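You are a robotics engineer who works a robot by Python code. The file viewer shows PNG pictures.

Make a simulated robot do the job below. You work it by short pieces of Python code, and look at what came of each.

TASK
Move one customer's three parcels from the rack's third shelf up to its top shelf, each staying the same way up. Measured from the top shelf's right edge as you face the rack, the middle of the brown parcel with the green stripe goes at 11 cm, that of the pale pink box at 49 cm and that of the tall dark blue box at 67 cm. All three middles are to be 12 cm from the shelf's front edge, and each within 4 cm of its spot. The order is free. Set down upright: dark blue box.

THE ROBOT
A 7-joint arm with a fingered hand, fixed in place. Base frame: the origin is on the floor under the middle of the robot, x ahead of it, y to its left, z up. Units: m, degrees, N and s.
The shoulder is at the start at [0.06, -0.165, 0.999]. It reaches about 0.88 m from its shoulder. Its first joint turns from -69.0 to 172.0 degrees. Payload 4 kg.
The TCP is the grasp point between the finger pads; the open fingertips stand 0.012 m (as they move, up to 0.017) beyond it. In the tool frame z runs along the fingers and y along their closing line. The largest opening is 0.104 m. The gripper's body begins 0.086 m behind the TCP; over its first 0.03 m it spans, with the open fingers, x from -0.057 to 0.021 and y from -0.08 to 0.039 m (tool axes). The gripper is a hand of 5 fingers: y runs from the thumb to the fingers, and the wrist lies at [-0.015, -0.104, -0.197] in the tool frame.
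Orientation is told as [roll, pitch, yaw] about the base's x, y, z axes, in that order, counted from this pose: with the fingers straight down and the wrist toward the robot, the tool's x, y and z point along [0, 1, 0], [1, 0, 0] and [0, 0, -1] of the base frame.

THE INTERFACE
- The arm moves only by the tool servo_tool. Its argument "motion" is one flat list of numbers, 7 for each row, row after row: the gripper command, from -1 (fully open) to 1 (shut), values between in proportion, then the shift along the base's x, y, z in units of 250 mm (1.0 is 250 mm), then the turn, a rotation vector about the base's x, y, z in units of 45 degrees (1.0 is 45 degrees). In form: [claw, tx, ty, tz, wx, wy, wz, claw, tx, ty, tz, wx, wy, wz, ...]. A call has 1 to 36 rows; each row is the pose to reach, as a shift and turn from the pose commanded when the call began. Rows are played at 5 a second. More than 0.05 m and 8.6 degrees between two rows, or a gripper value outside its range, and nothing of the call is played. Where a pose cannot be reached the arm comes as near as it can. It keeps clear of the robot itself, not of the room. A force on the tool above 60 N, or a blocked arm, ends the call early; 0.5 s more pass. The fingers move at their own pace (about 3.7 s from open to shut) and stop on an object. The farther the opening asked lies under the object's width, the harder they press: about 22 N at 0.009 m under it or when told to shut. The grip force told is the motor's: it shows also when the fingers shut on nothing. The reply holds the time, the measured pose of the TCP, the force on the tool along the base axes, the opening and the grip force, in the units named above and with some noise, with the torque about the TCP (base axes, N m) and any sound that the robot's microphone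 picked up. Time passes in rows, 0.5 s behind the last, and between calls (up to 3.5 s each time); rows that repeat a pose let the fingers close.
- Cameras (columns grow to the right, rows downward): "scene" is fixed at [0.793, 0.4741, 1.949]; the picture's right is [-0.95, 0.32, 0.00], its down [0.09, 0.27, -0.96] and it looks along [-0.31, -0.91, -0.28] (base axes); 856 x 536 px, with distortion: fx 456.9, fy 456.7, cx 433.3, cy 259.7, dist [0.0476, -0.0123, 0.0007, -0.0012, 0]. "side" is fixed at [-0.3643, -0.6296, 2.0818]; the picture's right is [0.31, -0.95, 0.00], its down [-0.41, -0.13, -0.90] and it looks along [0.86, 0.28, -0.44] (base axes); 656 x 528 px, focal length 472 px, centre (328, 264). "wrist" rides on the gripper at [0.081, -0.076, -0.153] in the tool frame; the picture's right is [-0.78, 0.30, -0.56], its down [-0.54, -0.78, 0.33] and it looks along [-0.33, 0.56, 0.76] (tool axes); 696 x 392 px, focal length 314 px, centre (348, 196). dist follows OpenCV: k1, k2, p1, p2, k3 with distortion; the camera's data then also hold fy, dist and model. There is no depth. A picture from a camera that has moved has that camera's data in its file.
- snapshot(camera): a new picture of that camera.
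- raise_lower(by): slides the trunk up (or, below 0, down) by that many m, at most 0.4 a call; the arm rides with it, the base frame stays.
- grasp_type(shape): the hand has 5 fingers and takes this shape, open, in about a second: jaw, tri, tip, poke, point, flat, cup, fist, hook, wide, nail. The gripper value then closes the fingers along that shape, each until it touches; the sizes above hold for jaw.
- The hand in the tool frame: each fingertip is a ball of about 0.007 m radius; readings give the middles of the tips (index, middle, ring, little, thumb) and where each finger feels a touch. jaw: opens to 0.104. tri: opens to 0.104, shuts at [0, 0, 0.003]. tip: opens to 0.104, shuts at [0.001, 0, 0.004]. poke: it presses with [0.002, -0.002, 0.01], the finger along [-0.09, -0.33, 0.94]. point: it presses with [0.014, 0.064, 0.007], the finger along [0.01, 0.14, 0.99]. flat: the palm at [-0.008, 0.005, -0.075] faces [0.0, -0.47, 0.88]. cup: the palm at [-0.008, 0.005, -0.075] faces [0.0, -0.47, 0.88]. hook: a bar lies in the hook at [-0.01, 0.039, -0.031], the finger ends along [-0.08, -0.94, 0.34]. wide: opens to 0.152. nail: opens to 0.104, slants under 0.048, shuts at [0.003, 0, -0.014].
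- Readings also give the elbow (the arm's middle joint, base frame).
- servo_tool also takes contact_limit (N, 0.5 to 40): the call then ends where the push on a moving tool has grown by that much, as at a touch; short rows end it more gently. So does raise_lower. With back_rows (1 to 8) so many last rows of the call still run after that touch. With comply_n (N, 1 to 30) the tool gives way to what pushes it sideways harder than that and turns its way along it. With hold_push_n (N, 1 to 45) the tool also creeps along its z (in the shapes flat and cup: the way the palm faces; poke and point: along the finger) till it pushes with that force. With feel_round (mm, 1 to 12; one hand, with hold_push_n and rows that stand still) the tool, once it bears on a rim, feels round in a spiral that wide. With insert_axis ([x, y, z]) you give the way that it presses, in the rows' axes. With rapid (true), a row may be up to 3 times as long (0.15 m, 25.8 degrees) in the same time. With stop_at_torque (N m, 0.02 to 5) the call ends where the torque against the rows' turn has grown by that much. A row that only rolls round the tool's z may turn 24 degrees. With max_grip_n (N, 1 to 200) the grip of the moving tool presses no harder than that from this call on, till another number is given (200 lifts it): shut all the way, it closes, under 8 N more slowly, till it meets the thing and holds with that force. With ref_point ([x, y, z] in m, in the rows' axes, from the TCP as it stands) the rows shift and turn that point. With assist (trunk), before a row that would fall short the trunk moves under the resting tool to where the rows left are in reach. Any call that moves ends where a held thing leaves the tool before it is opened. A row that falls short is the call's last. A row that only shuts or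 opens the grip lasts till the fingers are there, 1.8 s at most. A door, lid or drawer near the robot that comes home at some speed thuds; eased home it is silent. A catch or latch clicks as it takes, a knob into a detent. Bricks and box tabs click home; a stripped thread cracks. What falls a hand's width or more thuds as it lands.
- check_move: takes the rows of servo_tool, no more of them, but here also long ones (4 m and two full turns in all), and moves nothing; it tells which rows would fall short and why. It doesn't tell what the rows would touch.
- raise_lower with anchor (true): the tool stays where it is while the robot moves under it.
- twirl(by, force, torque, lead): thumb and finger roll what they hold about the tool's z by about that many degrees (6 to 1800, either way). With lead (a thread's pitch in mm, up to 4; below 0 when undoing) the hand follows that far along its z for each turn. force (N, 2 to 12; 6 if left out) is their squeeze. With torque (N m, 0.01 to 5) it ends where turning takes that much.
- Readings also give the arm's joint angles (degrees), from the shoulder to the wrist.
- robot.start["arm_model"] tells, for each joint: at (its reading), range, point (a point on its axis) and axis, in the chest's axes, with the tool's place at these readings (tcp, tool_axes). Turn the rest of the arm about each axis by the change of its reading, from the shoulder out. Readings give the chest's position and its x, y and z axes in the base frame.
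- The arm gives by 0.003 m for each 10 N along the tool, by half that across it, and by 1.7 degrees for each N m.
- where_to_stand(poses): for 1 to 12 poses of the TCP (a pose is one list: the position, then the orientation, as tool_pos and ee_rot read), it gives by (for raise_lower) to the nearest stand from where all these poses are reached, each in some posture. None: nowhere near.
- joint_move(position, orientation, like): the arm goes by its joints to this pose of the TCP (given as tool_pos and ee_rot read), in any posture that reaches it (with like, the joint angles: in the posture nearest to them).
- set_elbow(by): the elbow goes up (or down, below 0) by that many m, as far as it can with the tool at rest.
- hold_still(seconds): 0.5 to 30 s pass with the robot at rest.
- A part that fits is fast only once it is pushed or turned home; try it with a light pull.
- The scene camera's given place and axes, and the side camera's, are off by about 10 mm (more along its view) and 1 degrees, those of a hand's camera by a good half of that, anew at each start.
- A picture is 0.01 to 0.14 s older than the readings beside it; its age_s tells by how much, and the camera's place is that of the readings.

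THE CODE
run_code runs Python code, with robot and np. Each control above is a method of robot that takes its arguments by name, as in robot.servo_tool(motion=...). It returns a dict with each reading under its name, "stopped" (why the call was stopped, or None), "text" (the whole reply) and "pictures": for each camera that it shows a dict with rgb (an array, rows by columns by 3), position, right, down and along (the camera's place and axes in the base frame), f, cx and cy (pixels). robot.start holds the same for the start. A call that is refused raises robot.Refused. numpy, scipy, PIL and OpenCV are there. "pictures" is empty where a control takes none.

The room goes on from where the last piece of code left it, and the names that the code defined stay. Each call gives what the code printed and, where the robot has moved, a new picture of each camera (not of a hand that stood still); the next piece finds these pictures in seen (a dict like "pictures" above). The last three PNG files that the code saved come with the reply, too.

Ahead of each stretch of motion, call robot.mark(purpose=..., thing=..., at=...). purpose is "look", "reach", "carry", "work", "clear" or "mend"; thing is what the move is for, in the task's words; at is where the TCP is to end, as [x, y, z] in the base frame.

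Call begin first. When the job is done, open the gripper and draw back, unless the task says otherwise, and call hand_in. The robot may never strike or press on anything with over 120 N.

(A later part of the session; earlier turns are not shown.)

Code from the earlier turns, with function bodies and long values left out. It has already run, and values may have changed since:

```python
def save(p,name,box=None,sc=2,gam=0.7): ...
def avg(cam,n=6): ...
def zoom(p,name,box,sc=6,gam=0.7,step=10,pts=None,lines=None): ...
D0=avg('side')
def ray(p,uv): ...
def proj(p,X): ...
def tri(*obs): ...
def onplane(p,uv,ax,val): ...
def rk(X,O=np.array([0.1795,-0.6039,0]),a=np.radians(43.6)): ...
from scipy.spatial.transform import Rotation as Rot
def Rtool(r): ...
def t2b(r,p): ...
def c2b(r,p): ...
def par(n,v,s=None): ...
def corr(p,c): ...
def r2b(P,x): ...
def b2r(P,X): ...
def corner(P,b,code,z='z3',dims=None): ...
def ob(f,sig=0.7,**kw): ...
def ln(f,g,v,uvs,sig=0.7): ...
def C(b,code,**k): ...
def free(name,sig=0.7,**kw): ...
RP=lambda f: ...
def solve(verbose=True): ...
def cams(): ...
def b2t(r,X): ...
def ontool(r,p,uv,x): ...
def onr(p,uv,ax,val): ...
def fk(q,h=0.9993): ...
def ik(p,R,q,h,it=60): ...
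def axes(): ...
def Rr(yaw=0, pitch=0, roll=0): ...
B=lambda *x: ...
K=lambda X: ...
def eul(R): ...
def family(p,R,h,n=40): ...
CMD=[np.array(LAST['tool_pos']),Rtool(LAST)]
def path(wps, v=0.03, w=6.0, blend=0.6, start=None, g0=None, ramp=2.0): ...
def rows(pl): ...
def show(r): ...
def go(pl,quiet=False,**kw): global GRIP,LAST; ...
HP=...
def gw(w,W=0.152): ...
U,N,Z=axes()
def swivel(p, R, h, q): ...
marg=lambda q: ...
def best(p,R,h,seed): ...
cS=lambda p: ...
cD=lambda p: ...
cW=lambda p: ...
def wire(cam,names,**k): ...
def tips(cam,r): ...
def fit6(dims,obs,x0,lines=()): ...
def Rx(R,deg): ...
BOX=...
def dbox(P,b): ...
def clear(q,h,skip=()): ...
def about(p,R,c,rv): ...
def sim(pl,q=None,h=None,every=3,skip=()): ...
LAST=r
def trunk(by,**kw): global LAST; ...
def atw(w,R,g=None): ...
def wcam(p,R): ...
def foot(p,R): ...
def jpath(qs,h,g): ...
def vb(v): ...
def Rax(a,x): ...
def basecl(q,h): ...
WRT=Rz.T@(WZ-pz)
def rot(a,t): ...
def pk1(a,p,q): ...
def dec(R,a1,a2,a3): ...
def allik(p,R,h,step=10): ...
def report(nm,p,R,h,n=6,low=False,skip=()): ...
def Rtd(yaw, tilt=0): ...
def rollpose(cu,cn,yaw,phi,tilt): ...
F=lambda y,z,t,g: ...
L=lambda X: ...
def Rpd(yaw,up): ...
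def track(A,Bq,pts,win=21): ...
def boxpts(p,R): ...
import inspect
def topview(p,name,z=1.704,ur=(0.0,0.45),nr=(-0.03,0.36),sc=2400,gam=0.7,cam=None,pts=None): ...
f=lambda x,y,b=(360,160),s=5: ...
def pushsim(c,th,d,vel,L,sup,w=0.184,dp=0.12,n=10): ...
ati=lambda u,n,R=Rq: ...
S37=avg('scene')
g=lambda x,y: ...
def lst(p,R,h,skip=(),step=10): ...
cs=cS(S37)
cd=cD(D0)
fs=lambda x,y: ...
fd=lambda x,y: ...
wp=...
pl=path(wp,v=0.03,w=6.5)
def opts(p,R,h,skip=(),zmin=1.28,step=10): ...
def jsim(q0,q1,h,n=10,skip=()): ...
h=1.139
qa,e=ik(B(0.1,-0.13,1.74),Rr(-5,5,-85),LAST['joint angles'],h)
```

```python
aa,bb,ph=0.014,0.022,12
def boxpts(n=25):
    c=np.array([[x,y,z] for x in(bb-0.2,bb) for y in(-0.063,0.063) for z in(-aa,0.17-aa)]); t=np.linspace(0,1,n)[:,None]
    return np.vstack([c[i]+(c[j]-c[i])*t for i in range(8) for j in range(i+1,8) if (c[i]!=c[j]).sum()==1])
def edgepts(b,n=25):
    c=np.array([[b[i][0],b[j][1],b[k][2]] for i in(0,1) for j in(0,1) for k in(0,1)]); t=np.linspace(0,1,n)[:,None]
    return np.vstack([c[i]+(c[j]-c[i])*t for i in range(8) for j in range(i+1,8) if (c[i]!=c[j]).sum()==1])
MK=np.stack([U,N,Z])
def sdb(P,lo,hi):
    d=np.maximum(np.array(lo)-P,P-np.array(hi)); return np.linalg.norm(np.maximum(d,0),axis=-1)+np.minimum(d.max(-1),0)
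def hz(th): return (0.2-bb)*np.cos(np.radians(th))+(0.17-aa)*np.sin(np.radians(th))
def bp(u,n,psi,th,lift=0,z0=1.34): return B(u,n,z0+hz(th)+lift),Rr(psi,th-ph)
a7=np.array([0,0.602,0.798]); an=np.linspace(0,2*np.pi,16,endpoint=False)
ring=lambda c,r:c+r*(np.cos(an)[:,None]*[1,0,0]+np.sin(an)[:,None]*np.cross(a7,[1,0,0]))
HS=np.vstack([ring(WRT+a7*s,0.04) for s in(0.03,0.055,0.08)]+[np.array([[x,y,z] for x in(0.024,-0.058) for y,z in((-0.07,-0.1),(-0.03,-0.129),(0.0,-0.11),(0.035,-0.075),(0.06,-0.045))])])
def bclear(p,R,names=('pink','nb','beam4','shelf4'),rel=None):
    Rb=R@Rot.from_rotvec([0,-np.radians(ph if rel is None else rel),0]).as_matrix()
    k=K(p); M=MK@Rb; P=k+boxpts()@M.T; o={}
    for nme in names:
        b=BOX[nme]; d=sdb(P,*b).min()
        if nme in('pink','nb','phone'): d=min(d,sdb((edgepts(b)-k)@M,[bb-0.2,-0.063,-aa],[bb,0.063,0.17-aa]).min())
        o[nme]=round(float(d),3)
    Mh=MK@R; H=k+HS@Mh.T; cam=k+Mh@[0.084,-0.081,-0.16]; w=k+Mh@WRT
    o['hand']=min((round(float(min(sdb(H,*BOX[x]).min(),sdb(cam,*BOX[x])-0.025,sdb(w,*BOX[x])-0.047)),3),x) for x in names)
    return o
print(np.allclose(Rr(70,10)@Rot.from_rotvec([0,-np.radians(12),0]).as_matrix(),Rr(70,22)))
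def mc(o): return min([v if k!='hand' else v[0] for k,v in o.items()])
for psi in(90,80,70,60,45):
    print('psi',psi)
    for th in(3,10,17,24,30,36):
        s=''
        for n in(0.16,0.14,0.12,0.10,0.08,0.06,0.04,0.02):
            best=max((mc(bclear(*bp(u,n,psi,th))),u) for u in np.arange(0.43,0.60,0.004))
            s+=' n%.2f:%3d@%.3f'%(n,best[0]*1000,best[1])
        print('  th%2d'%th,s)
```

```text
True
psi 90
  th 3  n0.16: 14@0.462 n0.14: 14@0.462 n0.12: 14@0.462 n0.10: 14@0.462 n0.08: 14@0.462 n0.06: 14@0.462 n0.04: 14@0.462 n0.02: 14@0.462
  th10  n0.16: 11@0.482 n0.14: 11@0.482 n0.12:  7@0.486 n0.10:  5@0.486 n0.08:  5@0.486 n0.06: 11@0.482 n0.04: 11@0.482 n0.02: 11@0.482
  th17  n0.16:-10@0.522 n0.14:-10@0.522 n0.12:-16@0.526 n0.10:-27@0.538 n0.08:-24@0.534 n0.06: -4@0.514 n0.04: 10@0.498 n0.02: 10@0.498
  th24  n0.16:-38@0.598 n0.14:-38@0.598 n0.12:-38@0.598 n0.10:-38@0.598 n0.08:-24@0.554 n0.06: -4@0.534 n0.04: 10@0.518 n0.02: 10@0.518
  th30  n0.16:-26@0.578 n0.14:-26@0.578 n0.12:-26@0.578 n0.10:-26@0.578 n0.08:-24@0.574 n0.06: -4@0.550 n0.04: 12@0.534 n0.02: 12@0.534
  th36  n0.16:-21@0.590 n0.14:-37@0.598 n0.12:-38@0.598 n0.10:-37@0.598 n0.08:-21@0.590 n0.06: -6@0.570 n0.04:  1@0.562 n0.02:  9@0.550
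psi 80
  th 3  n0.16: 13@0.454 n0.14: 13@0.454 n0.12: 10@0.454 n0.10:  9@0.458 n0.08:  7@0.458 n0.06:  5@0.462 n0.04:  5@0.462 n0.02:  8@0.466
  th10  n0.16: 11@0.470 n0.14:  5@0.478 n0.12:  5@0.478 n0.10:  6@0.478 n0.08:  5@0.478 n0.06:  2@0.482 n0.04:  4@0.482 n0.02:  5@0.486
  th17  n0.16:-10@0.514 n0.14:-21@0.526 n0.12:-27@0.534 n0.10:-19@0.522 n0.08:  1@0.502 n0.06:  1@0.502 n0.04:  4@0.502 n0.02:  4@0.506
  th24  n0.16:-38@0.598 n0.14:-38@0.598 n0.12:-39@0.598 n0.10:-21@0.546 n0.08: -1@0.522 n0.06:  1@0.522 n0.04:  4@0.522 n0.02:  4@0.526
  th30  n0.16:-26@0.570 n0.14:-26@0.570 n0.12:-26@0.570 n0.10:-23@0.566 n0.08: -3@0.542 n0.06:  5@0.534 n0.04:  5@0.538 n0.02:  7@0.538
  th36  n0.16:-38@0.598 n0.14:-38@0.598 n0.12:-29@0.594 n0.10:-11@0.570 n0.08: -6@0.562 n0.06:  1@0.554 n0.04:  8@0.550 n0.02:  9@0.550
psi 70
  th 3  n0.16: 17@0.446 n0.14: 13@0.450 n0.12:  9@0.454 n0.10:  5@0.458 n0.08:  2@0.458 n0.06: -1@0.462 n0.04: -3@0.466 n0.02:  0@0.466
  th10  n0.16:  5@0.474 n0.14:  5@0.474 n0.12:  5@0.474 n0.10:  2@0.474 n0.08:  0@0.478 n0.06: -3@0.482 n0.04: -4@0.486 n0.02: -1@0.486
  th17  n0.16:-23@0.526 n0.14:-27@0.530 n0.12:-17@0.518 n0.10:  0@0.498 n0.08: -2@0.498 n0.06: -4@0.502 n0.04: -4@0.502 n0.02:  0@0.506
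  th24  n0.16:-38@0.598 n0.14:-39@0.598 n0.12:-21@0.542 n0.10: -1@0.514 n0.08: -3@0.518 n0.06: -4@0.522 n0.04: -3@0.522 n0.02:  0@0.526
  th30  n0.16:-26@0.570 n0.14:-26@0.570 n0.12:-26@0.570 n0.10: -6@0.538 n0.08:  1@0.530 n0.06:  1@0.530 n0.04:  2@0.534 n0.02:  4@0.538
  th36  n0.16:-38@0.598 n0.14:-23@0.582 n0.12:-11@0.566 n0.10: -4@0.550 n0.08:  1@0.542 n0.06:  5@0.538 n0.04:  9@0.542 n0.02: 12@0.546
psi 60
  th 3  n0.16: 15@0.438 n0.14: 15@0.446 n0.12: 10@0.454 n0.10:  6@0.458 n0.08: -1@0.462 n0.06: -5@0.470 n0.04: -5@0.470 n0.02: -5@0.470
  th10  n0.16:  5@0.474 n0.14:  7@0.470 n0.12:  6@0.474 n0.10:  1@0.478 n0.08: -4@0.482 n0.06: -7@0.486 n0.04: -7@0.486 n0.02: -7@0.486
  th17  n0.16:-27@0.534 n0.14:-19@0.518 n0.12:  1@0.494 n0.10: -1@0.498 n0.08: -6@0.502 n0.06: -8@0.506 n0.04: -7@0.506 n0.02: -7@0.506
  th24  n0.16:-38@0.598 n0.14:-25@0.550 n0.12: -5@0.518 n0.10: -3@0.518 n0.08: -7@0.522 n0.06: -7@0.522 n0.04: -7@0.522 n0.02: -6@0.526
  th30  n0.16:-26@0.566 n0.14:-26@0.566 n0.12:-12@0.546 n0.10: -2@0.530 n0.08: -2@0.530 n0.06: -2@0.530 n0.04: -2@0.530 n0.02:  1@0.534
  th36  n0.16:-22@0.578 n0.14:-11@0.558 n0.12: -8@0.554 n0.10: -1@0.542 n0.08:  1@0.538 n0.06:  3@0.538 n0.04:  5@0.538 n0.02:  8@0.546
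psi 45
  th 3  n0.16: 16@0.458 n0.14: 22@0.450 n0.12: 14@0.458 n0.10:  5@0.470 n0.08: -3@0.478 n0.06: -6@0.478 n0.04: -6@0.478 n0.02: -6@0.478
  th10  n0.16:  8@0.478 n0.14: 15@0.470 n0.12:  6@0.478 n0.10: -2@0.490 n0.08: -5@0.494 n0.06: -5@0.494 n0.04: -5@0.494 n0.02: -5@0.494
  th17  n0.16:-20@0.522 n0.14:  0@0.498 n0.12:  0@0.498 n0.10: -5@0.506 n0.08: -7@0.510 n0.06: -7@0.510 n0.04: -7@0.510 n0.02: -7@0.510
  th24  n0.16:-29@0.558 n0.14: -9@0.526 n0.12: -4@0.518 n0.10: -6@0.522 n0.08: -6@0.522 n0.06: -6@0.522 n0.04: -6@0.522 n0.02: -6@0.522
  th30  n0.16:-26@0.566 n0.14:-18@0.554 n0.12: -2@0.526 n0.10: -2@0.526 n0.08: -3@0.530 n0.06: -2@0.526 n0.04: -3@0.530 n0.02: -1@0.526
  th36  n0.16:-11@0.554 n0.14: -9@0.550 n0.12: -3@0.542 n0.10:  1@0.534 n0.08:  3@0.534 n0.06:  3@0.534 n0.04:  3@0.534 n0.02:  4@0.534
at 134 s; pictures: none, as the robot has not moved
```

```python
def exitpath(TH=34):
    w=[(*bp(0.462,0.14,90,3),None),(*bp(0.462,0.04,90,3),None),(*bp(0.498,0.035,90,17),None),(*bp(0.518,0.035,90,24),None),(*bp(0.545,0.03,89,TH),None),(*bp(0.55,0.01,88,TH,0.02),None),
       (*bp(0.62,-0.13,88,TH,0.04),None),(*bp(0.56,-0.14,75,TH,0.02,1.702),None),(*bp(0.49,0.02,64,TH,0.012,1.702),None)]
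    return path(w,start=bp(0.466,0.162,90,0),g0=0)
ex=exitpath()
for h in(1.33,1.41):
    for q in allik(*bp(0.466,0.162,90,0),h):
        if q[5]<0 and 55<q[1]<90 and 1.31<K(fk(q,h)[2][3])[2]<1.38:
            print('h',h,np.round(q)); sim(ex if h>1.4 else ex[:22],q,h,every=3,skip=('blue',))
```

```text
h 1.33 [ 129.   82. -112.   95.   61.   -9.  132.]
0 [ 131.   83. -112.   96.   62.  -11.  130.] e0.0000 tcp [0.465 0.155 1.52 ] elb [ 0.03 -0.12  1.37] (0.016, 'flange', 'pink') (0.024, 'pink')
3 [ 135.   89. -108.  113.   53.  -25.  139.] e0.0000 tcp [0.462 0.075 1.526] elb [ 0.   -0.14  1.34] (0.028, 'flange', 'pink') (0.031, 'pink')
6 [ 140.   82. -104.  114.   66.  -41.  128.] e0.0000 tcp [0.49  0.036 1.549] elb [ 0.02 -0.13  1.38] (0.018, 'cam', 'beam4') (0.074, 'pink')
9 [ 144.   66. -103.  101.   79.  -57.  114.] e0.0000 tcp [0.539 0.029 1.575] elb [ 0.08 -0.12  1.46] (0.013, 'flange', 'beam4') (0.086, 'shelf4')
12 [ 148.   57. -102.  102.   79.  -65.  123.] e0.0000 tcp [ 0.573 -0.036  1.601] elb [ 0.11 -0.12  1.5 ] (0.056, 'flange', 'beam4') (0.048, 'beam4')
15 [ 151.   47. -100.  105.   79.  -71.  135.] e0.0000 tcp [ 0.612 -0.114  1.614] elb [ 0.15 -0.14  1.54] (0.124, 'elbow', 'beam4') (0.038, 'beam4')
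18 [155.  39. -98.  92.  84. -77. 130.] e0.0000 tcp [ 0.607 -0.132  1.688] elb [ 0.17 -0.17  1.58] (0.122, 'elbow', 'beam4') (0.043, 'beam4')
21 [159.  30. -96.  72.  88. -83. 119.] e0.0000 tcp [ 0.592 -0.135  1.776] elb [ 0.2  -0.21  1.61] (0.143, 'elbow', 'beam4') (0.068, 'beam4')
h 1.33 [ 79.  81. -55.  95.  69. -16. 117.]
0 [ 80.  82. -55.  96.  68. -17. 118.] e0.0001 tcp [0.465 0.155 1.52 ] elb [ 0.04 -0.11  1.33] (0.016, 'flange', 'pink') (0.024, 'pink')
3 [ 80.  89. -52. 113.  54. -26. 138.] e0.0000 tcp [0.462 0.075 1.526] elb [ 0.   -0.14  1.34] (0.028, 'flange', 'pink') (0.031, 'pink')
6 [ 88.  80. -46. 114.  64. -49. 123.] e0.0002 tcp [0.49  0.036 1.549] elb [ 0.04 -0.11  1.34] (0.018, 'cam', 'beam4') (0.074, 'pink')
9 [102.  61. -49. 101.  66. -76. 108.] e0.0000 tcp [0.539 0.029 1.575] elb [ 0.14 -0.07  1.38] (0.013, 'flange', 'beam4') (0.086, 'shelf4')
12 [110.  51. -51. 102.  63. -88. 115.] e0.0000 tcp [ 0.573 -0.036  1.601] elb [ 0.19 -0.07  1.42] (0.037, 'elbow', 'shelf3') (0.048, 'beam4')
15 [116.  41. -54. 105.  60. -96. 126.] e0.0000 tcp [ 0.612 -0.114  1.614] elb [ 0.24 -0.08  1.46] (0.026, 'elbow', 'pink') (0.038, 'beam4')
18 [ 125.   33.  -54.   92.   61. -101.  122.] e0.0000 tcp [ 0.607 -0.132  1.688] elb [ 0.27 -0.11  1.51] (0.058, 'elbow', 'pink') (0.043, 'beam4')
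21 [ 137.   25.  -56.   72.   59. -103.  113.] e0.0000 tcp [ 0.592 -0.135  1.776] elb [ 0.28 -0.16  1.57] (0.127, 'elbow', 'beam4') (0.068, 'beam4')
h 1.41 [ 38.  80. -22.  99.  49.  -9. 132.]
0 [ 36.  81. -20. 101.  48. -10. 134.] e0.0000 tcp [0.465 0.155 1.52 ] elb [ 0.02 -0.13  1.38] (0.016, 'flange', 'pink') (0.024, 'pink')
3 [ -5.  80.  25. 118.  39. -22. 142.] e0.0000 tcp [0.462 0.075 1.526] elb [-0.   -0.15  1.36] (0.028, 'flange', 'pink') (0.031, 'pink')
6 [ -6.  93.  29. 121.  50. -33. 140.] e0.0001 tcp [0.49  0.036 1.549] elb [-0.   -0.14  1.43] (0.018, 'cam', 'beam4') (0.074, 'pink')
9 [ -7. 118.  29. 112.  74. -35. 130.] e0.0000 tcp [0.539 0.029 1.575] elb [ 0.04 -0.16  1.58] (0.013, 'flange', 'beam4') (0.086, 'shelf4')
12 [ -6. 129.  34. 115.  77. -41. 140.] e0.0000 tcp [ 0.573 -0.036  1.601] elb [ 0.07 -0.19  1.63] (0.056, 'flange', 'beam4') (0.048, 'beam4')
15 [ -6. 139.  41. 118.  78. -46. 153.] e0.0000 tcp [ 0.612 -0.114  1.614] elb [ 0.11 -0.22  1.67] (0.133, 'flange', 'beam4') (0.038, 'beam4')
18 [ -3. 144.  46. 108.  92. -52. 143.] e0.0000 tcp [ 0.607 -0.132  1.688] elb [ 0.11 -0.25  1.69] (0.158, 'flange', 'beam4') (0.043, 'beam4')
21 [ -4. 147.  55.  92. 100. -63. 131.] e0.0000 tcp [ 0.592 -0.135  1.776] elb [ 0.13 -0.25  1.7 ] (0.173, 'elbow', 'beam4') (0.068, 'beam4')
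24 [-18. 147.  82.  73.  88. -85. 123.] e0.0374 tcp [ 0.576 -0.137  1.864] elb [ 0.17 -0.21  1.69] (0.136, 'elbow', 'beam4') (0.14, 'beam4')
25 [-17. 147.  82.  68.  88. -87. 121.] e0.0712 tcp [ 0.571 -0.138  1.894] elb [ 0.17 -0.21  1.69] (0.14, 'elbow', 'beam4') (0.167, 'beam4')
26 [-16. 147.  82.  63.  88. -87. 120.] e0.1033 tcp [ 0.566 -0.139  1.923] elb [ 0.17 -0.22  1.69] (0.144, 'elbow', 'beam4') (0.195, 'beam4')
27 [-15. 147.  82.  59.  88. -88. 119.] e0.1264 tcp [ 0.56  -0.135  1.947] elb [ 0.16 -0.22  1.7 ] (0.146, 'elbow', 'beam4') (0.217, 'beam4')
28 [-16. 147.  82.  56.  86. -88. 117.] e0.1254 tcp [ 0.55  -0.116  1.955] elb [ 0.16 -0.22  1.69] (0.145, 'elbow', 'beam4') (0.22, 'beam4')
29 [-17. 147.  82.  54.  84. -88. 115.] e0.1133 tcp [ 0.538 -0.089  1.954] elb [ 0.17 -0.22  1.69] (0.142, 'elbow', 'beam4') (0.215, 'beam4')
30 [-18. 147.  82.  52.  82. -88. 112.] e0.1017 tcp [ 0.526 -0.062  1.953] elb [ 0.17 -0.21  1.69] (0.138, 'elbow', 'beam4') (0.212, 'beam4')
31 [-19. 147.  82.  50.  80. -87. 109.] e0.0917 tcp [ 0.514 -0.035  1.952] elb [ 0.18 -0.21  1.69] (0.134, 'elbow', 'beam4') (0.211, 'beam4')
32 [-20. 147.  82.  48.  78. -86. 107.] e0.0832 tcp [ 0.502 -0.007  1.95 ] elb [ 0.18 -0.2   1.69] (0.13, 'elbow', 'beam4') (0.209, 'shelf4')
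33 [-21. 147.  82.  46.  77. -86. 105.] e0.0779 tcp [0.493 0.013 1.949] elb [ 0.18 -0.2   1.69] (0.128, 'elbow', 'beam4') (0.208, 'shelf4')
34 [-21. 147.  82.  45.  76. -85. 105.] e0.0763 tcp [0.49  0.02  1.949] elb [ 0.18 -0.2   1.69] (0.127, 'elbow', 'beam4') (0.208, 'shelf4')
h 1.41 [ 29.  73.  -7.  99.  63. -16. 111.]
0 [ 28.  74.  -5. 101.  61. -17. 113.] e0.0002 tcp [0.465 0.155 1.52 ] elb [ 0.04 -0.12  1.33] (0.016, 'flange', 'pink') (0.024, 'pink')
3 [  9.  71.  17. 118.  49. -30. 125.] e0.0002 tcp [0.462 0.075 1.526] elb [ 0.02 -0.14  1.31] (0.028, 'flange', 'pink') (0.031, 'pink')
6 [ 13.  98.   7. 121.  47. -28. 147.] e0.0002 tcp [0.49  0.036 1.549] elb [-0.01 -0.15  1.46] (0.018, 'cam', 'beam4') (0.074, 'pink')
9 [  2. 134.   9. 112.  75. -18. 141.] e0.0000 tcp [0.539 0.029 1.575] elb [ 0.06 -0.22  1.65] (0.013, 'flange', 'beam4') (0.086, 'shelf4')
12 [  4. 145.  15. 115.  82. -23. 147.] e0.0000 tcp [ 0.573 -0.036  1.601] elb [ 0.09 -0.26  1.69] (0.056, 'flange', 'beam4') (0.048, 'beam4')
15 [  1. 147.  31. 118.  81. -36. 156.] e0.0000 tcp [ 0.612 -0.114  1.614] elb [ 0.11 -0.26  1.7 ] (0.133, 'flange', 'beam4') (0.038, 'beam4')
18 [  1. 147.  41. 108.  95. -48. 143.] e0.0000 tcp [ 0.607 -0.132  1.688] elb [ 0.11 -0.27  1.7 ] (0.158, 'flange', 'beam4') (0.043, 'beam4')
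21 [ -4. 147.  55.  92. 100. -63. 131.] e0.0001 tcp [ 0.592 -0.135  1.776] elb [ 0.13 -0.25  1.7 ] (0.173, 'elbow', 'beam4') (0.068, 'beam4')
24 [-18. 147.  82.  73.  88. -85. 123.] e0.0374 tcp [ 0.576 -0.137  1.864] elb [ 0.17 -0.21  1.69] (0.136, 'elbow', 'beam4') (0.14, 'beam4')
25 [-17. 147.  82.  68.  88. -87. 121.] e0.0712 tcp [ 0.571 -0.138  1.894] elb [ 0.17 -0.21  1.69] (0.14, 'elbow', 'beam4') (0.167, 'beam4')
26 [-16. 147.  82.  63.  88. -87. 120.] e0.1033 tcp [ 0.566 -0.139  1.923] elb [ 0.17 -0.22  1.69] (0.144, 'elbow', 'beam4') (0.195, 'beam4')
27 [-15. 147.  82.  59.  88. -88. 119.] e0.1264 tcp [ 0.56  -0.135  1.947] elb [ 0.16 -0.22  1.7 ] (0.146, 'elbow', 'beam4') (0.217, 'beam4')
28 [-16. 147.  82.  56.  86. -88. 117.] e0.1254 tcp [ 0.55  -0.116  1.955] elb [ 0.16 -0.22  1.69] (0.145, 'elbow', 'beam4') (0.22, 'beam4')
29 [-17. 147.  82.  54.  84. -88. 115.] e0.1133 tcp [ 0.538 -0.089  1.954] elb [ 0.17 -0.22  1.69] (0.142, 'elbow', 'beam4') (0.215, 'beam4')
30 [-18. 147.  82.  52.  82. -88. 112.] e0.1017 tcp [ 0.526 -0.062  1.953] elb [ 0.17 -0.21  1.69] (0.138, 'elbow', 'beam4') (0.212, 'beam4')
31 [-19. 147.  82.  50.  80. -87. 109.] e0.0917 tcp [ 0.514 -0.035  1.952] elb [ 0.18 -0.21  1.69] (0.134, 'elbow', 'beam4') (0.211, 'beam4')
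32 [-20. 147.  82.  48.  78. -86. 107.] e0.0832 tcp [ 0.502 -0.007  1.95 ] elb [ 0.18 -0.2   1.69] (0.13, 'elbow', 'beam4') (0.209, 'shelf4')
33 [-21. 147.  82.  46.  77. -86. 105.] e0.0779 tcp [0.493 0.013 1.949] elb [ 0.18 -0.2   1.69] (0.128, 'elbow', 'beam4') (0.208, 'shelf4')
34 [-21. 147.  82.  45.  76. -85. 105.] e0.0763 tcp [0.49  0.02  1.949] elb [ 0.18 -0.2   1.69] (0.127, 'elbow', 'beam4') (0.208, 'shelf4')
at 134 s; pictures: none, as the robot has not moved
```

```python
for h in(1.139,1.2,1.26):
    O=opts(*bp(0.466,0.162,90,0),h,step=3)
    print('h',h,[(int(q[0]),clear(q,h,('pink',))[0]) for q in O])
    q=min(O,key=lambda q:abs(clear(q,h,('pink',))[0]-0.022))
    sim(ex[:17],q,h,every=2,skip=('blue',))
    print(' reverse approach')
    ra=path([(B(0.436,0.162,1.52),Rr(90,-12),-1),(B(0.425,0.11,1.535),Rr(82,-12),-1),(B(0.42,-0.02,1.55),Rr(70,-12),-1)],start=bp(0.466,0.162,90,0),g0=-1)
    sim(ra,q,h,every=2)
```

```text
.  131.  -16.   87.] e0.0476 tcp [0.462 0.075 1.526] elb [ 0.07 -0.17  1.34] (0.024, 'flange', 'pink') (0.031, 'pink')
4 [ 170.   53. -147.   78.  133.  -16.   87.] e0.0653 tcp [0.465 0.049 1.528] elb [ 0.08 -0.17  1.35] (0.027, 'flange', 'pink') (0.035, 'pink')
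5 [ 170.   48. -147.   73.  139.  -23.   81.] e0.0667 tcp [0.475 0.039 1.537] elb [ 0.09 -0.18  1.37] (0.004, 'cam', 'beam4') (0.052, 'pink')
6 [ 170.   42. -147.   66.  142.  -34.   79.] e0.0554 tcp [0.49  0.036 1.549] elb [ 0.11 -0.2   1.39] (-0.025, 'cam', 'beam4') (0.074, 'pink')
7 [ 170.   38. -147.   61.  142.  -41.   79.] e0.0391 tcp [0.507 0.035 1.56 ] elb [ 0.13 -0.21  1.41] (-0.02, 'cam', 'beam4') (0.093, 'pink')
8 [ 170.   34. -147.   58.  141.  -47.   79.] e0.0217 tcp [0.523 0.034 1.568] elb [ 0.15 -0.22  1.42] (-0.001, 'cam', 'beam4') (0.093, 'shelf4')
9 [ 170.   30. -147.   56.  140.  -52.   80.] e0.0072 tcp [0.539 0.029 1.575] elb [ 0.16 -0.24  1.43] (0.006, 'flange', 'beam4') (0.086, 'shelf4')
10 [ 170.   26. -147.   53.  140.  -55.   80.] e0.0031 tcp [0.549 0.014 1.588] elb [ 0.18 -0.25  1.44] (0.009, 'flange', 'beam4') (0.073, 'shelf4')
11 [ 170.   23. -147.   50.  141.  -57.   82.] e0.0083 tcp [ 0.56  -0.01   1.597] elb [ 0.19 -0.26  1.45] (0.024, 'flange', 'beam4') (0.064, 'shelf4')
12 [ 170.   20. -147.   49.  143.  -59.   83.] e0.0152 tcp [ 0.573 -0.036  1.601] elb [ 0.2  -0.27  1.46] (0.045, 'flange', 'beam4') (0.048, 'beam4')
13 [ 170.   16. -147.   47.  144.  -61.   85.] e0.0214 tcp [ 0.586 -0.063  1.605] elb [ 0.22 -0.28  1.46] (0.069, 'flange', 'beam4') (0.038, 'beam4')
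14 [ 170.   13. -147.   44.  146.  -63.   86.] e0.0263 tcp [ 0.6   -0.089  1.609] elb [ 0.23 -0.3   1.47] (0.093, 'flange', 'beam4') (0.035, 'beam4')
15 [ 170.    9. -147.   42.  147.  -65.   88.] e0.0291 tcp [ 0.612 -0.114  1.614] elb [ 0.25 -0.31  1.47] (0.119, 'flange', 'beam4') (0.038, 'beam4')
16 [ 170.    7. -147.   38.  147.  -68.   88.] e0.0238 tcp [ 0.616 -0.129  1.631] elb [ 0.26 -0.32  1.47] (0.138, 'flange', 'beam4') (0.041, 'beam4')
 reverse approach
0 [ 162.   60. -137.   72.  126.  -18.   86.] e0.0001 tcp [0.46  0.161 1.519] elb [ 0.07 -0.14  1.31] (0.014, 'flange', 'pink') (0.016, 'blue')
2 [ 170.   58. -147.   74.  126.  -16.   90.] e0.0194 tcp [0.432 0.139 1.527] elb [ 0.06 -0.16  1.32] (0.025, 'flange', 'pink') (0.025, 'blue')
3 [ 170.   56. -147.   76.  111.  -15.  105.] e0.0462 tcp [0.427 0.114 1.533] elb [ 0.07 -0.17  1.33] (0.029, 'flange', 'pink') (0.033, 'pink')
4 [ 170.   55. -147.   78.   88.  -14.  129.] e0.0713 tcp [0.424 0.088 1.537] elb [ 0.07 -0.17  1.34] (0.016, 'wrist', 'pink') (0.037, 'pink')
5 [ 170.   54. -147.   83.   57.  -17.  161.] e0.0945 tcp [0.423 0.061 1.541] elb [ 0.07 -0.17  1.34] (-0.006, 'wrist', 'pink') (0.04, 'pink')
6 [ 170.   52. -147.   86.   47.  -21.  172.] e0.1163 tcp [0.422 0.034 1.544] elb [ 0.08 -0.17  1.35] (-0.008, 'wrist', 'pink') (0.043, 'pink')
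7 [ 170.   49. -147.   85.   49.  -25.  172.] e0.1388 tcp [0.421 0.007 1.547] elb [ 0.09 -0.18  1.37] (0.003, 'wrist', 'pink') (0.053, 'pink')
8 [ 170.   46. -147.   85.   51.  -28.  172.] e0.1557 tcp [ 0.42  -0.013  1.549] elb [ 0.1  -0.19  1.38] (0.013, 'wrist', 'pink') (0.061, 'pink')
9 [ 170.   45. -147.   85.   51.  -29.  172.] e0.1613 tcp [ 0.42 -0.02  1.55] elb [ 0.1  -0.19  1.38] (0.017, 'wrist', 'pink') (0.062, 'pink')
h 1.2 [(164, 0.038), (161, 0.033), (158, 0.028), (154, 0.022), (150, 0.017), (145, 0.012), (140, 0.007), (134, 0.002)]
0 [ 157.   69. -130.   83.  101.  -17.  104.] e0.0000 tcp [0.465 0.155 1.52 ] elb [ 0.05 -0.13  1.32] (0.016, 'flange', 'pink') (0.024, 'pink')
2 [ 167.   71. -135.   92.   87.  -23.  118.] e0.0001 tcp [0.462 0.104 1.526] elb [ 0.03 -0.14  1.32] (0.028, 'flange', 'pink') (0.031, 'pink')
4 [ 170.   73. -131.  102.   76.  -32.  129.] e0.0000 tcp [0.465 0.049 1.528] elb [ 0.02 -0.15  1.31] (0.032, 'flange', 'pink') (0.035, 'pink')
6 [ 169.   64. -129.   95.   90.  -40.  117.] e0.0000 tcp [0.49  0.036 1.549] elb [ 0.04 -0.16  1.36] (0.018, 'cam', 'beam4') (0.074, 'pink')
8 [ 166.   52. -126.   82.  103.  -49.  103.] e0.0000 tcp [0.523 0.034 1.568] elb [ 0.09 -0.17  1.41] (0.018, 'cam', 'beam4') (0.093, 'shelf4')
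10 [ 165.   43. -125.   73.  107.  -57.   99.] e0.0000 tcp [0.549 0.014 1.588] elb [ 0.13 -0.19  1.45] (0.012, 'flange', 'beam4') (0.073, 'shelf4')
12 [ 167.   38. -124.   75.  107.  -59.  106.] e0.0000 tcp [ 0.573 -0.036  1.601] elb [ 0.14 -0.21  1.47] (0.056, 'flange', 'beam4') (0.048, 'beam4')
14 [ 169.   33. -124.   77.  107.  -60.  113.] e0.0000 tcp [ 0.6   -0.089  1.609] elb [ 0.15 -0.23  1.49] (0.108, 'flange', 'beam4') (0.035, 'beam4')
16 [ 170.   27. -121.   73.  108.  -64.  115.] e0.0000 tcp [ 0.616 -0.129  1.631] elb [ 0.17 -0.25  1.5 ] (0.149, 'flange', 'beam4') (0.041, 'beam4')
 reverse approach
0 [ 155.   69. -129.   82.  103.  -16.  101.] e0.0001 tcp [0.46  0.161 1.519] elb [ 0.05 -0.13  1.32] (0.013, 'flange', 'pink') (0.016, 'blue')
2 [ 167.   73. -136.   89.   85.  -21.  118.] e0.0001 tcp [0.432 0.139 1.527] elb [ 0.03 -0.14  1.31] (0.027, 'flange', 'pink') (0.025, 'blue')
4 [ 170.   76. -130.  102.   61.  -37.  140.] e0.0000 tcp [0.424 0.088 1.537] elb [ 0.02 -0.15  1.29] (0.037, 'flange', 'pink') (0.037, 'pink')
6 [ 170.   77. -122.  112.   54.  -52.  149.] e0.0000 tcp [0.422 0.034 1.544] elb [ 0.01 -0.15  1.29] (0.044, 'flange', 'pink') (0.043, 'pink')
8 [ 170.   74. -117.  119.   52.  -64.  155.] e0.0002 tcp [ 0.42  -0.013  1.549] elb [ 0.02 -0.15  1.31] (0.073, 'flange', 'pink') (0.061, 'pink')
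9 [ 170.   74. -116.  120.   52.  -66.  156.] e0.0001 tcp [ 0.42 -0.02  1.55] elb [ 0.02 -0.15  1.31] (0.078, 'elbow', 'shelf3') (0.062, 'pink')
h 1.26 [(162, 0.046), (158, 0.04), (153, 0.034), (146, 0.029), (139, 0.023), (131, 0.017), (121, 0.011), (112, 0.006), (103, 0.001)]
0 [ 140.   77. -114.   90.   82.  -17.  114.] e0.0000 tcp [0.465 0.155 1.52 ] elb [ 0.04 -0.12  1.33] (0.016, 'flange', 'pink') (0.024, 'pink')
2 [ 145.   81. -113.  100.   72.  -26.  124.] e0.0001 tcp [0.462 0.104 1.526] elb [ 0.02 -0.13  1.32] (0.028, 'flange', 'pink') (0.031, 'pink')
4 [ 148.   83. -110.  110.   65.  -34.  133.] e0.0000 tcp [0.465 0.049 1.528] elb [ 0.02 -0.13  1.31] (0.032, 'flange', 'pink') (0.035, 'pink')
6 [ 151.   74. -109.  104.   76.  -44.  122.] e0.0000 tcp [0.49  0.036 1.549] elb [ 0.04 -0.13  1.35] (0.018, 'cam', 'beam4') (0.074, 'pink')
8 [ 152.   63. -109.   94.   86.  -53.  111.] e0.0000 tcp [0.523 0.034 1.568] elb [ 0.08 -0.13  1.41] (0.018, 'cam', 'beam4') (0.093, 'shelf4')
10 [ 154.   53. -109.   86.   90.  -61.  108.] e0.0000 tcp [0.549 0.014 1.588] elb [ 0.11 -0.14  1.45] (0.012, 'flange', 'beam4') (0.073, 'shelf4')
12 [ 156.   49. -108.   89.   89.  -65.  116.] e0.0000 tcp [ 0.573 -0.036  1.601] elb [ 0.13 -0.15  1.48] (0.056, 'flange', 'beam4') (0.048, 'beam4')
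14 [ 158.   43. -107.   91.   89.  -67.  123.] e0.0000 tcp [ 0.6   -0.089  1.609] elb [ 0.14 -0.17  1.5 ] (0.108, 'flange', 'beam4') (0.035, 'beam4')
16 [ 160.   37. -106.   88.   91.  -70.  126.] e0.0000 tcp [ 0.616 -0.129  1.631] elb [ 0.16 -0.19  1.52] (0.149, 'flange', 'beam4') (0.041, 'beam4')
 reverse approach
0 [ 140.   77. -114.   89.   84.  -16.  112.] e0.0002 tcp [0.46  0.161 1.519] elb [ 0.04 -0.12  1.33] (0.013, 'flange', 'pink') (0.016, 'blue')
2 [ 145.   82. -113.   97.   71.  -23.  124.] e0.0002 tcp [0.432 0.139 1.527] elb [ 0.02 -0.13  1.31] (0.027, 'flange', 'pink') (0.025, 'blue')
4 [ 148.   85. -110.  110.   52.  -38.  143.] e0.0001 tcp [0.424 0.088 1.537] elb [ 0.01 -0.14  1.3 ] (0.037, 'flange', 'pink') (0.037, 'pink')
6 [ 151.   85. -107.  120.   45.  -53.  151.] e0.0000 tcp [0.422 0.034 1.544] elb [ 0.01 -0.14  1.3 ] (0.044, 'flange', 'pink') (0.043, 'pink')
8 [ 154.   82. -105.  128.   44.  -66.  157.] e0.0000 tcp [ 0.42  -0.013  1.549] elb [ 0.01 -0.14  1.32] (0.069, 'elbow', 'shelf3') (0.061, 'pink')
9 [ 155.   82. -104.  129.   44.  -68.  158.] e0.0002 tcp [ 0.42 -0.02  1.55] elb [ 0.01 -0.14  1.32] (0.069, 'elbow', 'shelf3') (0.062, 'pink')
at 134 s; pictures: none, as the robot has not moved
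```

```python
H1=1.238
Pa,Ra=B(0.15,-0.15,1.72),Rr(5,0,-78)
pl=path([(B(0.075,-0.04,1.757),Rpd(-17,-7),gw(0.035)),(Pa,Ra,-1)],v=0.02,w=5); print(len(pl)); sim(pl,every=2)
qa=np.array(LAST['joint angles'],float)
for p,R,g in pl: qa,e=ik(p,R,qa,1.139)
for h in np.linspace(1.139,H1,10): qa,e=ik(Pa,Ra,qa,h)
print(np.round(qa))
for Pb,Rb in((B(0.42,0.06,1.545),Rr(78,-10)),(B(0.42,-0.02,1.555),Rr(70,-10))):
    O=opts(Pb,Rb,H1,step=2,zmin=1.2); qb=min(O,key=lambda q:abs(q[0]-160)); print(np.round(qb))
    jsim(qa,qb,H1)
    ap=path([(B(0.425,0.125,1.532),Rr(85,-11),-1),(B(0.436,0.162,1.52),Rr(90,-12),-1),(*bp(0.466,0.162,90,0),-1)],start=(Pb,Rb),g0=-1)
    sim(ap,qb,H1,every=2)
```

```text
14
0 [152.  48. -52.  58.   2. -64.  -3.] e0.0000 tcp [0.053 0.04  1.756] elb [ 0.12 -0.15  1.36] (0.056, 'flange', 'beam4') (0.0, 'beam4')
2 [153.  48. -51.  62.   4. -69.  -4.] e0.0000 tcp [0.062 0.008 1.756] elb [ 0.12 -0.16  1.36] (0.088, 'flange', 'beam4') (0.007, 'beam4')
4 [154.  47. -51.  67.   4. -75.  -4.] e0.0000 tcp [ 0.072 -0.028  1.757] elb [ 0.12 -0.16  1.36] (0.103, 'elbow', 'shelf3') (0.043, 'beam4')
6 [154.  47. -49.  73.   6. -81.  -1.] e0.0000 tcp [ 0.089 -0.06   1.75 ] elb [ 0.12 -0.16  1.36] (0.102, 'elbow', 'shelf3') (0.074, 'beam4')
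8 [153.  47. -46.  80.   9. -86.   3.] e0.0000 tcp [ 0.109 -0.09   1.74 ] elb [ 0.13 -0.16  1.36] (0.099, 'elbow', 'shelf3') (0.101, 'beam4')
10 [151.  47. -43.  87.  11. -91.   9.] e0.0000 tcp [ 0.13 -0.12  1.73] elb [ 0.13 -0.16  1.36] (0.097, 'elbow', 'shelf3') (0.129, 'beam4')
12 [150.  46. -41.  92.  12. -94.  13.] e0.0000 tcp [ 0.147 -0.146  1.721] elb [ 0.13 -0.15  1.36] (0.097, 'elbow', 'shelf3') (0.154, 'beam4')
13 [150.  46. -41.  92.  13. -95.  14.] e0.0000 tcp [ 0.15 -0.15  1.72] elb [ 0.14 -0.15  1.36] (0.097, 'elbow', 'shelf3') (0.158, 'beam4')
[ 140.   59.  -35.  115.   19. -103.   20.]
[ 164.   82. -120.  111.   56.  -46.  142.]
 0.0 [ 0.15 -0.15  1.72] elb [ 0.1  -0.12  1.39] (0.072, 'elbow', 'shelf3') (0.158, 'beam4')
 0.1 [ 0.187 -0.141  1.731] elb [ 0.09 -0.12  1.39] (0.07, 'elbow', 'shelf3') (0.147, 'beam4')
 0.2 [ 0.225 -0.127  1.735] elb [ 0.08 -0.13  1.38] (0.067, 'elbow', 'shelf3') (0.135, 'beam4')
 0.3 [ 0.262 -0.108  1.73 ] elb [ 0.07 -0.13  1.38] (0.065, 'elbow', 'shelf3') (0.116, 'brown')
 0.4 [ 0.297 -0.086  1.718] elb [ 0.06 -0.13  1.37] (0.064, 'elbow', 'shelf3') (0.084, 'brown')
 0.5 [ 0.328 -0.062  1.7  ] elb [ 0.05 -0.13  1.36] (0.064, 'elbow', 'shelf3') (0.046, 'beam4')
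 0.6 [ 0.355 -0.037  1.676] elb [ 0.04 -0.14  1.35] (0.065, 'elbow', 'shelf3') (0.004, 'beam4')
 0.7 [ 0.378 -0.012  1.648] elb [ 0.03 -0.14  1.34] (0.066, 'elbow', 'shelf3') (0.0, 'shelf4')
 0.8 [0.396 0.013 1.616] elb [ 0.02 -0.14  1.33] (0.067, 'flange', 'beam4') (0.005, 'shelf4')
 0.9 [0.41  0.037 1.582] elb [ 0.01 -0.14  1.31] (0.071, 'elbow', 'shelf3') (0.058, 'shelf4')
 1.0 [0.42  0.06  1.545] elb [ 0.01 -0.14  1.3 ] (0.047, 'cam', 'beam4') (0.049, 'pink')
0 [ 163.   82. -120.  110.   57.  -44.  141.] e0.0000 tcp [0.421 0.067 1.544] elb [ 0.01 -0.14  1.3 ] (0.043, 'cam', 'beam4') (0.047, 'pink')
2 [ 159.   81. -123.  100.   67.  -31.  129.] e0.0001 tcp [0.425 0.114 1.534] elb [ 0.01 -0.14  1.3 ] (0.038, 'cam', 'beam4') (0.036, 'blue')
4 [ 153.   76. -126.   88.   91.  -17.  108.] e0.0000 tcp [0.443 0.157 1.521] elb [ 0.03 -0.13  1.32] (0.02, 'flange', 'pink') (0.022, 'blue')
6 [ 151.   73. -127.   86.   91.  -14.  110.] e0.0002 tcp [0.466 0.162 1.518] elb [ 0.05 -0.12  1.33] (0.012, 'flange', 'pink') (0.017, 'blue')
[ 163.   78. -109.  124.   50.  -69.  154.]
 0.0 [ 0.15 -0.15  1.72] elb [ 0.1  -0.12  1.39] (0.072, 'elbow', 'shelf3') (0.158, 'beam4')
 0.1 [ 0.185 -0.149  1.726] elb [ 0.09 -0.12  1.39] (0.071, 'elbow', 'shelf3') (0.155, 'beam4')
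 0.2 [ 0.22  -0.143  1.726] elb [ 0.08 -0.13  1.38] (0.069, 'elbow', 'shelf3') (0.152, 'beam4')
 0.3 [ 0.254 -0.134  1.721] elb [ 0.07 -0.13  1.38] (0.068, 'elbow', 'shelf3') (0.141, 'beam4')
 0.4 [ 0.287 -0.122  1.71 ] elb [ 0.06 -0.13  1.37] (0.066, 'elbow', 'shelf3') (0.109, 'beam4')
 0.5 [ 0.318 -0.107  1.694] elb [ 0.05 -0.13  1.37] (0.066, 'elbow', 'shelf3') (0.072, 'beam4')
 0.6 [ 0.345 -0.091  1.673] elb [ 0.04 -0.14  1.36] (0.065, 'elbow', 'shelf3') (0.037, 'beam4')
 0.7 [ 0.368 -0.073  1.649] elb [ 0.04 -0.14  1.35] (0.066, 'elbow', 'shelf3') (0.003, 'beam4')
 0.8 [ 0.389 -0.055  1.621] elb [ 0.03 -0.14  1.34] (0.068, 'elbow', 'shelf3') (0.0, 'beam4')
 0.9 [ 0.406 -0.037  1.589] elb [ 0.02 -0.14  1.33] (0.069, 'elbow', 'shelf3') (0.036, 'beam4')
 1.0 [ 0.42  -0.02   1.555] elb [ 0.02 -0.14  1.32] (0.071, 'elbow', 'shelf3') (0.069, 'pink')
0 [ 162.   79. -110.  123.   50.  -67.  153.] e0.0002 tcp [ 0.42  -0.013  1.554] elb [ 0.02 -0.14  1.32] (0.071, 'elbow', 'shelf3') (0.067, 'blue')
2 [ 159.   82. -112.  116.   52.  -53.  147.] e0.0000 tcp [0.422 0.034 1.546] elb [ 0.01 -0.14  1.3 ] (0.05, 'flange', 'pink') (0.049, 'pink')
4 [ 155.   82. -115.  106.   59.  -39.  137.] e0.0001 tcp [0.424 0.087 1.538] elb [ 0.01 -0.14  1.29] (0.038, 'cam', 'beam4') (0.04, 'pink')
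6 [ 151.   80. -118.   93.   78.  -24.  118.] e0.0000 tcp [0.43  0.139 1.527] elb [ 0.02 -0.13  1.3 ] (0.03, 'flange', 'pink') (0.026, 'blue')
8 [ 146.   75. -120.   87.   90.  -16.  108.] e0.0000 tcp [0.46  0.161 1.519] elb [ 0.04 -0.12  1.32] (0.014, 'flange', 'pink') (0.016, 'blue')
9 [ 146.   74. -120.   86.   89.  -16.  110.] e0.0002 tcp [0.466 0.162 1.518] elb [ 0.05 -0.12  1.32] (0.012, 'flange', 'pink') (0.017, 'blue')
at 134 s; pictures: none, as the robot has not moved
```

```python
Pa,Ra=B(0.27,-0.14,1.56),Rr(28,-8,-55)
pl=path([(B(0.085,-0.07,1.757),Rpd(-15,-7),gw(0.04)),(B(0.14,-0.125,1.71),Rr(-2,3,-80),gw(0.08)),(Pa,Ra,-1)],v=0.025,w=6); print(len(pl)); sim(pl,every=2)
qa=np.array(LAST['joint angles'],float)
for p,R,g in pl: qa,e=ik(p,R,qa,1.139)
for h in np.linspace(1.139,H1,6): qa,e=ik(Pa,Ra,qa,h); print(np.round(qa),np.round(K(fk(qa,h)[2][3]),2),clear(qa,h))
Pb,Rb=B(0.42,0.06,1.545),Rr(78,-10)
O=opts(Pb,Rb,H1,step=1,zmin=1.2); qb=min(O,key=lambda q:abs(q[0]-158)); print(np.round(qb))
jsim(qa,qb,H1)
```

```text
19
0 [152.  48. -52.  58.   3. -64.  -3.] e0.0000 tcp [0.053 0.038 1.756] elb [ 0.12 -0.15  1.36] (0.057, 'flange', 'beam4') (0.0, 'beam4')
2 [153.  48. -51.  64.   4. -71.  -4.] e0.0000 tcp [ 0.065 -0.002  1.756] elb [ 0.12 -0.16  1.36] (0.098, 'elbow', 'shelf3') (0.017, 'beam4')
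4 [155.  46. -50.  69.   5. -79.  -4.] e0.0000 tcp [ 0.079 -0.048  1.756] elb [ 0.12 -0.17  1.37] (0.108, 'elbow', 'shelf3') (0.063, 'beam4')
6 [154.  46. -48.  77.   7. -86.  -0.] e0.0000 tcp [ 0.1   -0.085  1.744] elb [ 0.13 -0.16  1.37] (0.105, 'elbow', 'shelf3') (0.099, 'beam4')
8 [151.  48. -45.  88.   9. -92.   8.] e0.0000 tcp [ 0.129 -0.114  1.719] elb [ 0.13 -0.15  1.35] (0.092, 'elbow', 'shelf3') (0.126, 'beam4')
10 [145.  50. -41.  99.  10. -98.  18.] e0.0000 tcp [ 0.16  -0.127  1.687] elb [ 0.13 -0.14  1.34] (0.075, 'elbow', 'shelf3') (0.142, 'beam4')
12 [ 138.   52.  -36.  109.   12. -102.   30.] e0.0000 tcp [ 0.191 -0.131  1.651] elb [ 0.14 -0.12  1.31] (0.057, 'elbow', 'shelf3') (0.127, 'beam4')
14 [ 130.   54.  -32.  118.   12. -105.   43.] e0.0000 tcp [ 0.223 -0.135  1.614] elb [ 0.14 -0.1   1.29] (0.041, 'elbow', 'shelf3') (0.122, 'beam4')
16 [ 121.   55.  -27.  127.   12. -106.   55.] e0.0000 tcp [ 0.254 -0.138  1.578] elb [ 0.15 -0.09  1.26] (0.034, 'elbow', 'shelf3') (0.119, 'beam4')
18 [ 116.   55.  -25.  131.   12. -107.   61.] e0.0001 tcp [ 0.27 -0.14  1.56] elb [ 0.15 -0.08  1.24] (0.036, 'elbow', 'shelf3') (0.121, 'beam4')
[ 116.   55.  -25.  131.   12. -107.   61.] [ 0.15 -0.08  1.24] (0.036, 'elbow', 'shelf3')
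[ 113.   57.  -23.  135.   12. -108.   63.] [ 0.14 -0.08  1.25] (0.03, 'elbow', 'shelf3')
[ 109.   60.  -21.  139.   13. -109.   65.] [ 0.13 -0.08  1.26] (0.026, 'elbow', 'shelf3')
[ 105.   62.  -19.  142.   14. -109.   68.] [ 0.12 -0.08  1.26] (0.023, 'elbow', 'shelf3')
[ 104.   65.  -19.  144.   16. -109.   71.] [ 0.11 -0.08  1.27] (0.021, 'elbow', 'shelf3')
[ 107.   70.  -24.  144.   20. -108.   75.] [ 0.08 -0.09  1.29] (0.027, 'elbow', 'shelf3')
[ 159.   82. -114.  111.   56.  -47.  141.]
 0.0 [ 0.27  -0.133  1.582] elb [ 0.08 -0.09  1.29] (0.027, 'elbow', 'shelf3') (0.107, 'beam4')
 0.1 [ 0.301 -0.124  1.593] elb [ 0.08 -0.1   1.3 ] (0.031, 'elbow', 'shelf3') (0.09, 'beam4')
 0.2 [ 0.331 -0.112  1.598] elb [ 0.07 -0.1   1.31] (0.035, 'elbow', 'shelf3') (0.069, 'beam4')
 0.3 [ 0.357 -0.098  1.599] elb [ 0.06 -0.11  1.31] (0.04, 'elbow', 'shelf3') (0.045, 'beam4')
 0.4 [ 0.379 -0.08   1.596] elb [ 0.05 -0.11  1.31] (0.044, 'elbow', 'shelf3') (0.02, 'beam4')
 0.5 [ 0.397 -0.061  1.591] elb [ 0.04 -0.12  1.31] (0.049, 'elbow', 'shelf3') (0.01, 'beam4')
 0.6 [ 0.411 -0.04   1.584] elb [ 0.04 -0.12  1.31] (0.054, 'elbow', 'shelf3') (0.01, 'beam4')
 0.7 [ 0.419 -0.017  1.575] elb [ 0.03 -0.13  1.31] (0.058, 'elbow', 'shelf3') (0.037, 'beam4')
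 0.8 [0.424 0.008 1.566] elb [ 0.02 -0.13  1.31] (0.063, 'elbow', 'shelf3') (0.068, 'shelf4')
 0.9 [0.424 0.033 1.556] elb [ 0.02 -0.14  1.3 ] (0.062, 'flange', 'pink') (0.055, 'blue')
 1.0 [0.42  0.06  1.545] elb [ 0.01 -0.14  1.3 ] (0.047, 'cam', 'beam4') (0.049, 'pink')
at 134 s; pictures: none, as the robot has not moved
```

```python
for Pa,Ra in((B(0.32,-0.06,1.55),Rr(40,-10,-30)),(B(0.29,-0.04,1.535),Rr(30,-12,-40))):
    pl=path([(B(0.085,-0.07,1.757),Rpd(-15,-7),gw(0.04)),(B(0.14,-0.11,1.71),Rr(-2,3,-80),gw(0.08)),(B(0.25,-0.10,1.59),Rr(22,-8,-52),gw(0.13)),(Pa,Ra,-1)],v=0.025,w=6); print(len(pl)); sim(pl,every=3)
    qa=np.array(LAST['joint angles'],float)
    for p,R,g in pl: qa,e=ik(p,R,qa,1.139)
    for h in np.linspace(1.139,H1,3): qa,e=ik(Pa,Ra,qa,h); print(np.round(qa),np.round(K(fk(qa,h)[2][3]),2),clear(qa,h))
    jsim(qa,qb,H1)
```

```text
22
0 [152.  48. -52.  58.   3. -64.  -3.] e0.0000 tcp [0.053 0.038 1.756] elb [ 0.12 -0.15  1.36] (0.057, 'flange', 'beam4') (0.0, 'beam4')
3 [154.  47. -51.  67.   5. -75.  -4.] e0.0000 tcp [ 0.072 -0.027  1.756] elb [ 0.12 -0.16  1.36] (0.103, 'elbow', 'shelf3') (0.042, 'beam4')
6 [153.  47. -48.  78.   7. -86.   1.] e0.0000 tcp [ 0.104 -0.084  1.741] elb [ 0.13 -0.16  1.36] (0.101, 'elbow', 'shelf3') (0.097, 'beam4')
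9 [145.  50. -42.  96.  10. -94.  18.] e0.0000 tcp [ 0.153 -0.108  1.695] elb [ 0.13 -0.13  1.33] (0.073, 'elbow', 'shelf3') (0.125, 'beam4')
12 [131.  54. -35. 111.   9. -99.  40.] e0.0000 tcp [ 0.203 -0.104  1.641] elb [ 0.14 -0.1   1.29] (0.043, 'elbow', 'shelf3') (0.097, 'beam4')
15 [ 117.   57.  -29.  122.    6. -101.   62.] e0.0000 tcp [ 0.252 -0.098  1.59 ] elb [ 0.15 -0.08  1.24] (0.037, 'elbow', 'shelf3') (0.078, 'beam4')
18 [ 108.   53.  -24.  124.    6. -104.   78.] e0.0000 tcp [ 0.293 -0.075  1.565] elb [ 0.17 -0.07  1.22] (0.045, 'elbow', 'shelf3') (0.057, 'beam4')
21 [ 102.   50.  -20.  124.    6. -104.   88.] e0.0001 tcp [ 0.32 -0.06  1.55] elb [ 0.19 -0.06  1.2 ] (0.053, 'elbow', 'shelf3') (0.057, 'beam4')
[ 102.   50.  -20.  124.    6. -104.   88.] [ 0.19 -0.06  1.2 ] (0.053, 'elbow', 'shelf3')
[  91.   55.  -15.  133.    7. -105.   93.] [ 0.17 -0.06  1.21] (0.044, 'elbow', 'shelf3')
[  78.   60.   -9.  141.    8. -104.   98.] [ 0.14 -0.07  1.22] (0.042, 'elbow', 'shelf3')
 0.0 [ 0.32 -0.06  1.55] elb [ 0.14 -0.07  1.22] (0.042, 'elbow', 'shelf3') (0.057, 'beam4')
 0.1 [ 0.358 -0.067  1.568] elb [ 0.13 -0.07  1.25] (0.029, 'elbow', 'shelf3') (0.039, 'beam4')
 0.2 [ 0.391 -0.071  1.579] elb [ 0.12 -0.07  1.27] (0.022, 'elbow', 'shelf3') (0.03, 'beam4')
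 0.3 [ 0.417 -0.069  1.583] elb [ 0.11 -0.08  1.28] (0.02, 'elbow', 'shelf3') (0.021, 'beam4')
 0.4 [ 0.436 -0.061  1.582] elb [ 0.09 -0.09  1.3 ] (0.025, 'elbow', 'shelf3') (0.012, 'beam4')
 0.5 [ 0.448 -0.048  1.578] elb [ 0.08 -0.1   1.31] (0.032, 'elbow', 'shelf3') (0.017, 'beam4')
 0.6 [ 0.453 -0.03   1.573] elb [ 0.06 -0.11  1.31] (0.04, 'elbow', 'shelf3') (0.029, 'beam4')
 0.7 [ 0.451 -0.01   1.566] elb [ 0.05 -0.12  1.31] (0.049, 'elbow', 'shelf3') (0.054, 'beam4')
 0.8 [0.445 0.013 1.56 ] elb [ 0.03 -0.13  1.31] (0.057, 'elbow', 'shelf3') (0.044, 'blue')
 0.9 [0.434 0.036 1.553] elb [ 0.02 -0.13  1.3 ] (0.057, 'flange', 'pink') (0.044, 'blue')
 1.0 [0.42  0.06  1.545] elb [ 0.01 -0.14  1.3 ] (0.047, 'cam', 'beam4') (0.049, 'pink')
21
0 [152.  48. -52.  58.   3. -64.  -3.] e0.0000 tcp [0.053 0.038 1.756] elb [ 0.12 -0.15  1.36] (0.057, 'flange', 'beam4') (0.0, 'beam4')
3 [154.  47. -51.  67.   5. -75.  -4.] e0.0000 tcp [ 0.072 -0.025  1.756] elb [ 0.12 -0.16  1.36] (0.102, 'elbow', 'shelf3') (0.04, 'beam4')
6 [154.  47. -48.  78.   7. -85.   0.] e0.0000 tcp [ 0.102 -0.082  1.743] elb [ 0.13 -0.16  1.36] (0.103, 'elbow', 'shelf3') (0.095, 'beam4')
9 [146.  50. -42.  95.   9. -94.  16.] e0.0000 tcp [ 0.15  -0.108  1.699] elb [ 0.13 -0.14  1.34] (0.075, 'elbow', 'shelf3') (0.124, 'beam4')
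12 [133.  54. -36. 109.   9. -98.  37.] e0.0000 tcp [ 0.198 -0.105  1.646] elb [ 0.14 -0.11  1.29] (0.046, 'elbow', 'shelf3') (0.099, 'beam4')
15 [ 118.   57.  -30.  122.    6. -100.   60.] e0.0000 tcp [ 0.246 -0.098  1.594] elb [ 0.14 -0.08  1.25] (0.037, 'elbow', 'shelf3') (0.081, 'beam4')
18 [101.  61. -24. 127.   4. -96.  79.] e0.0000 tcp [ 0.28  -0.056  1.549] elb [ 0.13 -0.07  1.19] (0.072, 'elbow', 'shelf3') (0.057, 'beam4')
20 [ 95.  62. -22. 128.   3. -94.  86.] e0.0001 tcp [ 0.29  -0.04   1.535] elb [ 0.13 -0.07  1.17] (0.077, 'elbow', 'post') (0.06, 'beam4')
[ 95.  62. -22. 128.   3. -94.  86.] [ 0.13 -0.07  1.17] (0.076, 'elbow', 'post')
[ 82.  70. -16. 136.   3. -94.  95.] [ 0.09 -0.09  1.19] (0.061, 'elbow', 'post')
[ 61.  84.  -7. 143.   3. -93. 111.] [ 0.02 -0.13  1.24] (0.064, 'elbow', 'post')
 0.0 [ 0.29  -0.04   1.535] elb [ 0.02 -0.13  1.24] (0.064, 'elbow', 'post') (0.06, 'beam4')
 0.1 [ 0.316 -0.024  1.534] elb [ 0.02 -0.12  1.24] (0.063, 'elbow', 'post') (0.057, 'beam4')
 0.2 [ 0.341 -0.011  1.533] elb [ 0.02 -0.12  1.25] (0.062, 'elbow', 'post') (0.06, 'beam4')
 0.3 [0.364 0.    1.531] elb [ 0.02 -0.12  1.25] (0.062, 'elbow', 'post') (0.063, 'pink')
 0.4 [0.383 0.01  1.529] elb [ 0.03 -0.12  1.26] (0.053, 'flange', 'pink') (0.059, 'pink')
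 0.5 [0.399 0.018 1.527] elb [ 0.03 -0.12  1.27] (0.045, 'flange', 'pink') (0.048, 'pink')
 0.6 [0.412 0.026 1.527] elb [ 0.02 -0.12  1.27] (0.04, 'flange', 'pink') (0.042, 'pink')
 0.7 [0.421 0.033 1.529] elb [ 0.02 -0.13  1.28] (0.038, 'flange', 'pink') (0.041, 'pink')
 0.8 [0.425 0.041 1.532] elb [ 0.02 -0.13  1.29] (0.039, 'flange', 'pink') (0.042, 'pink')
 0.9 [0.425 0.05  1.538] elb [ 0.02 -0.13  1.29] (0.044, 'flange', 'pink') (0.045, 'pink')
 1.0 [0.42  0.06  1.545] elb [ 0.01 -0.14  1.3 ] (0.047, 'cam', 'beam4') (0.049, 'pink')
at 134 s; pictures: none, as the robot has not moved
```

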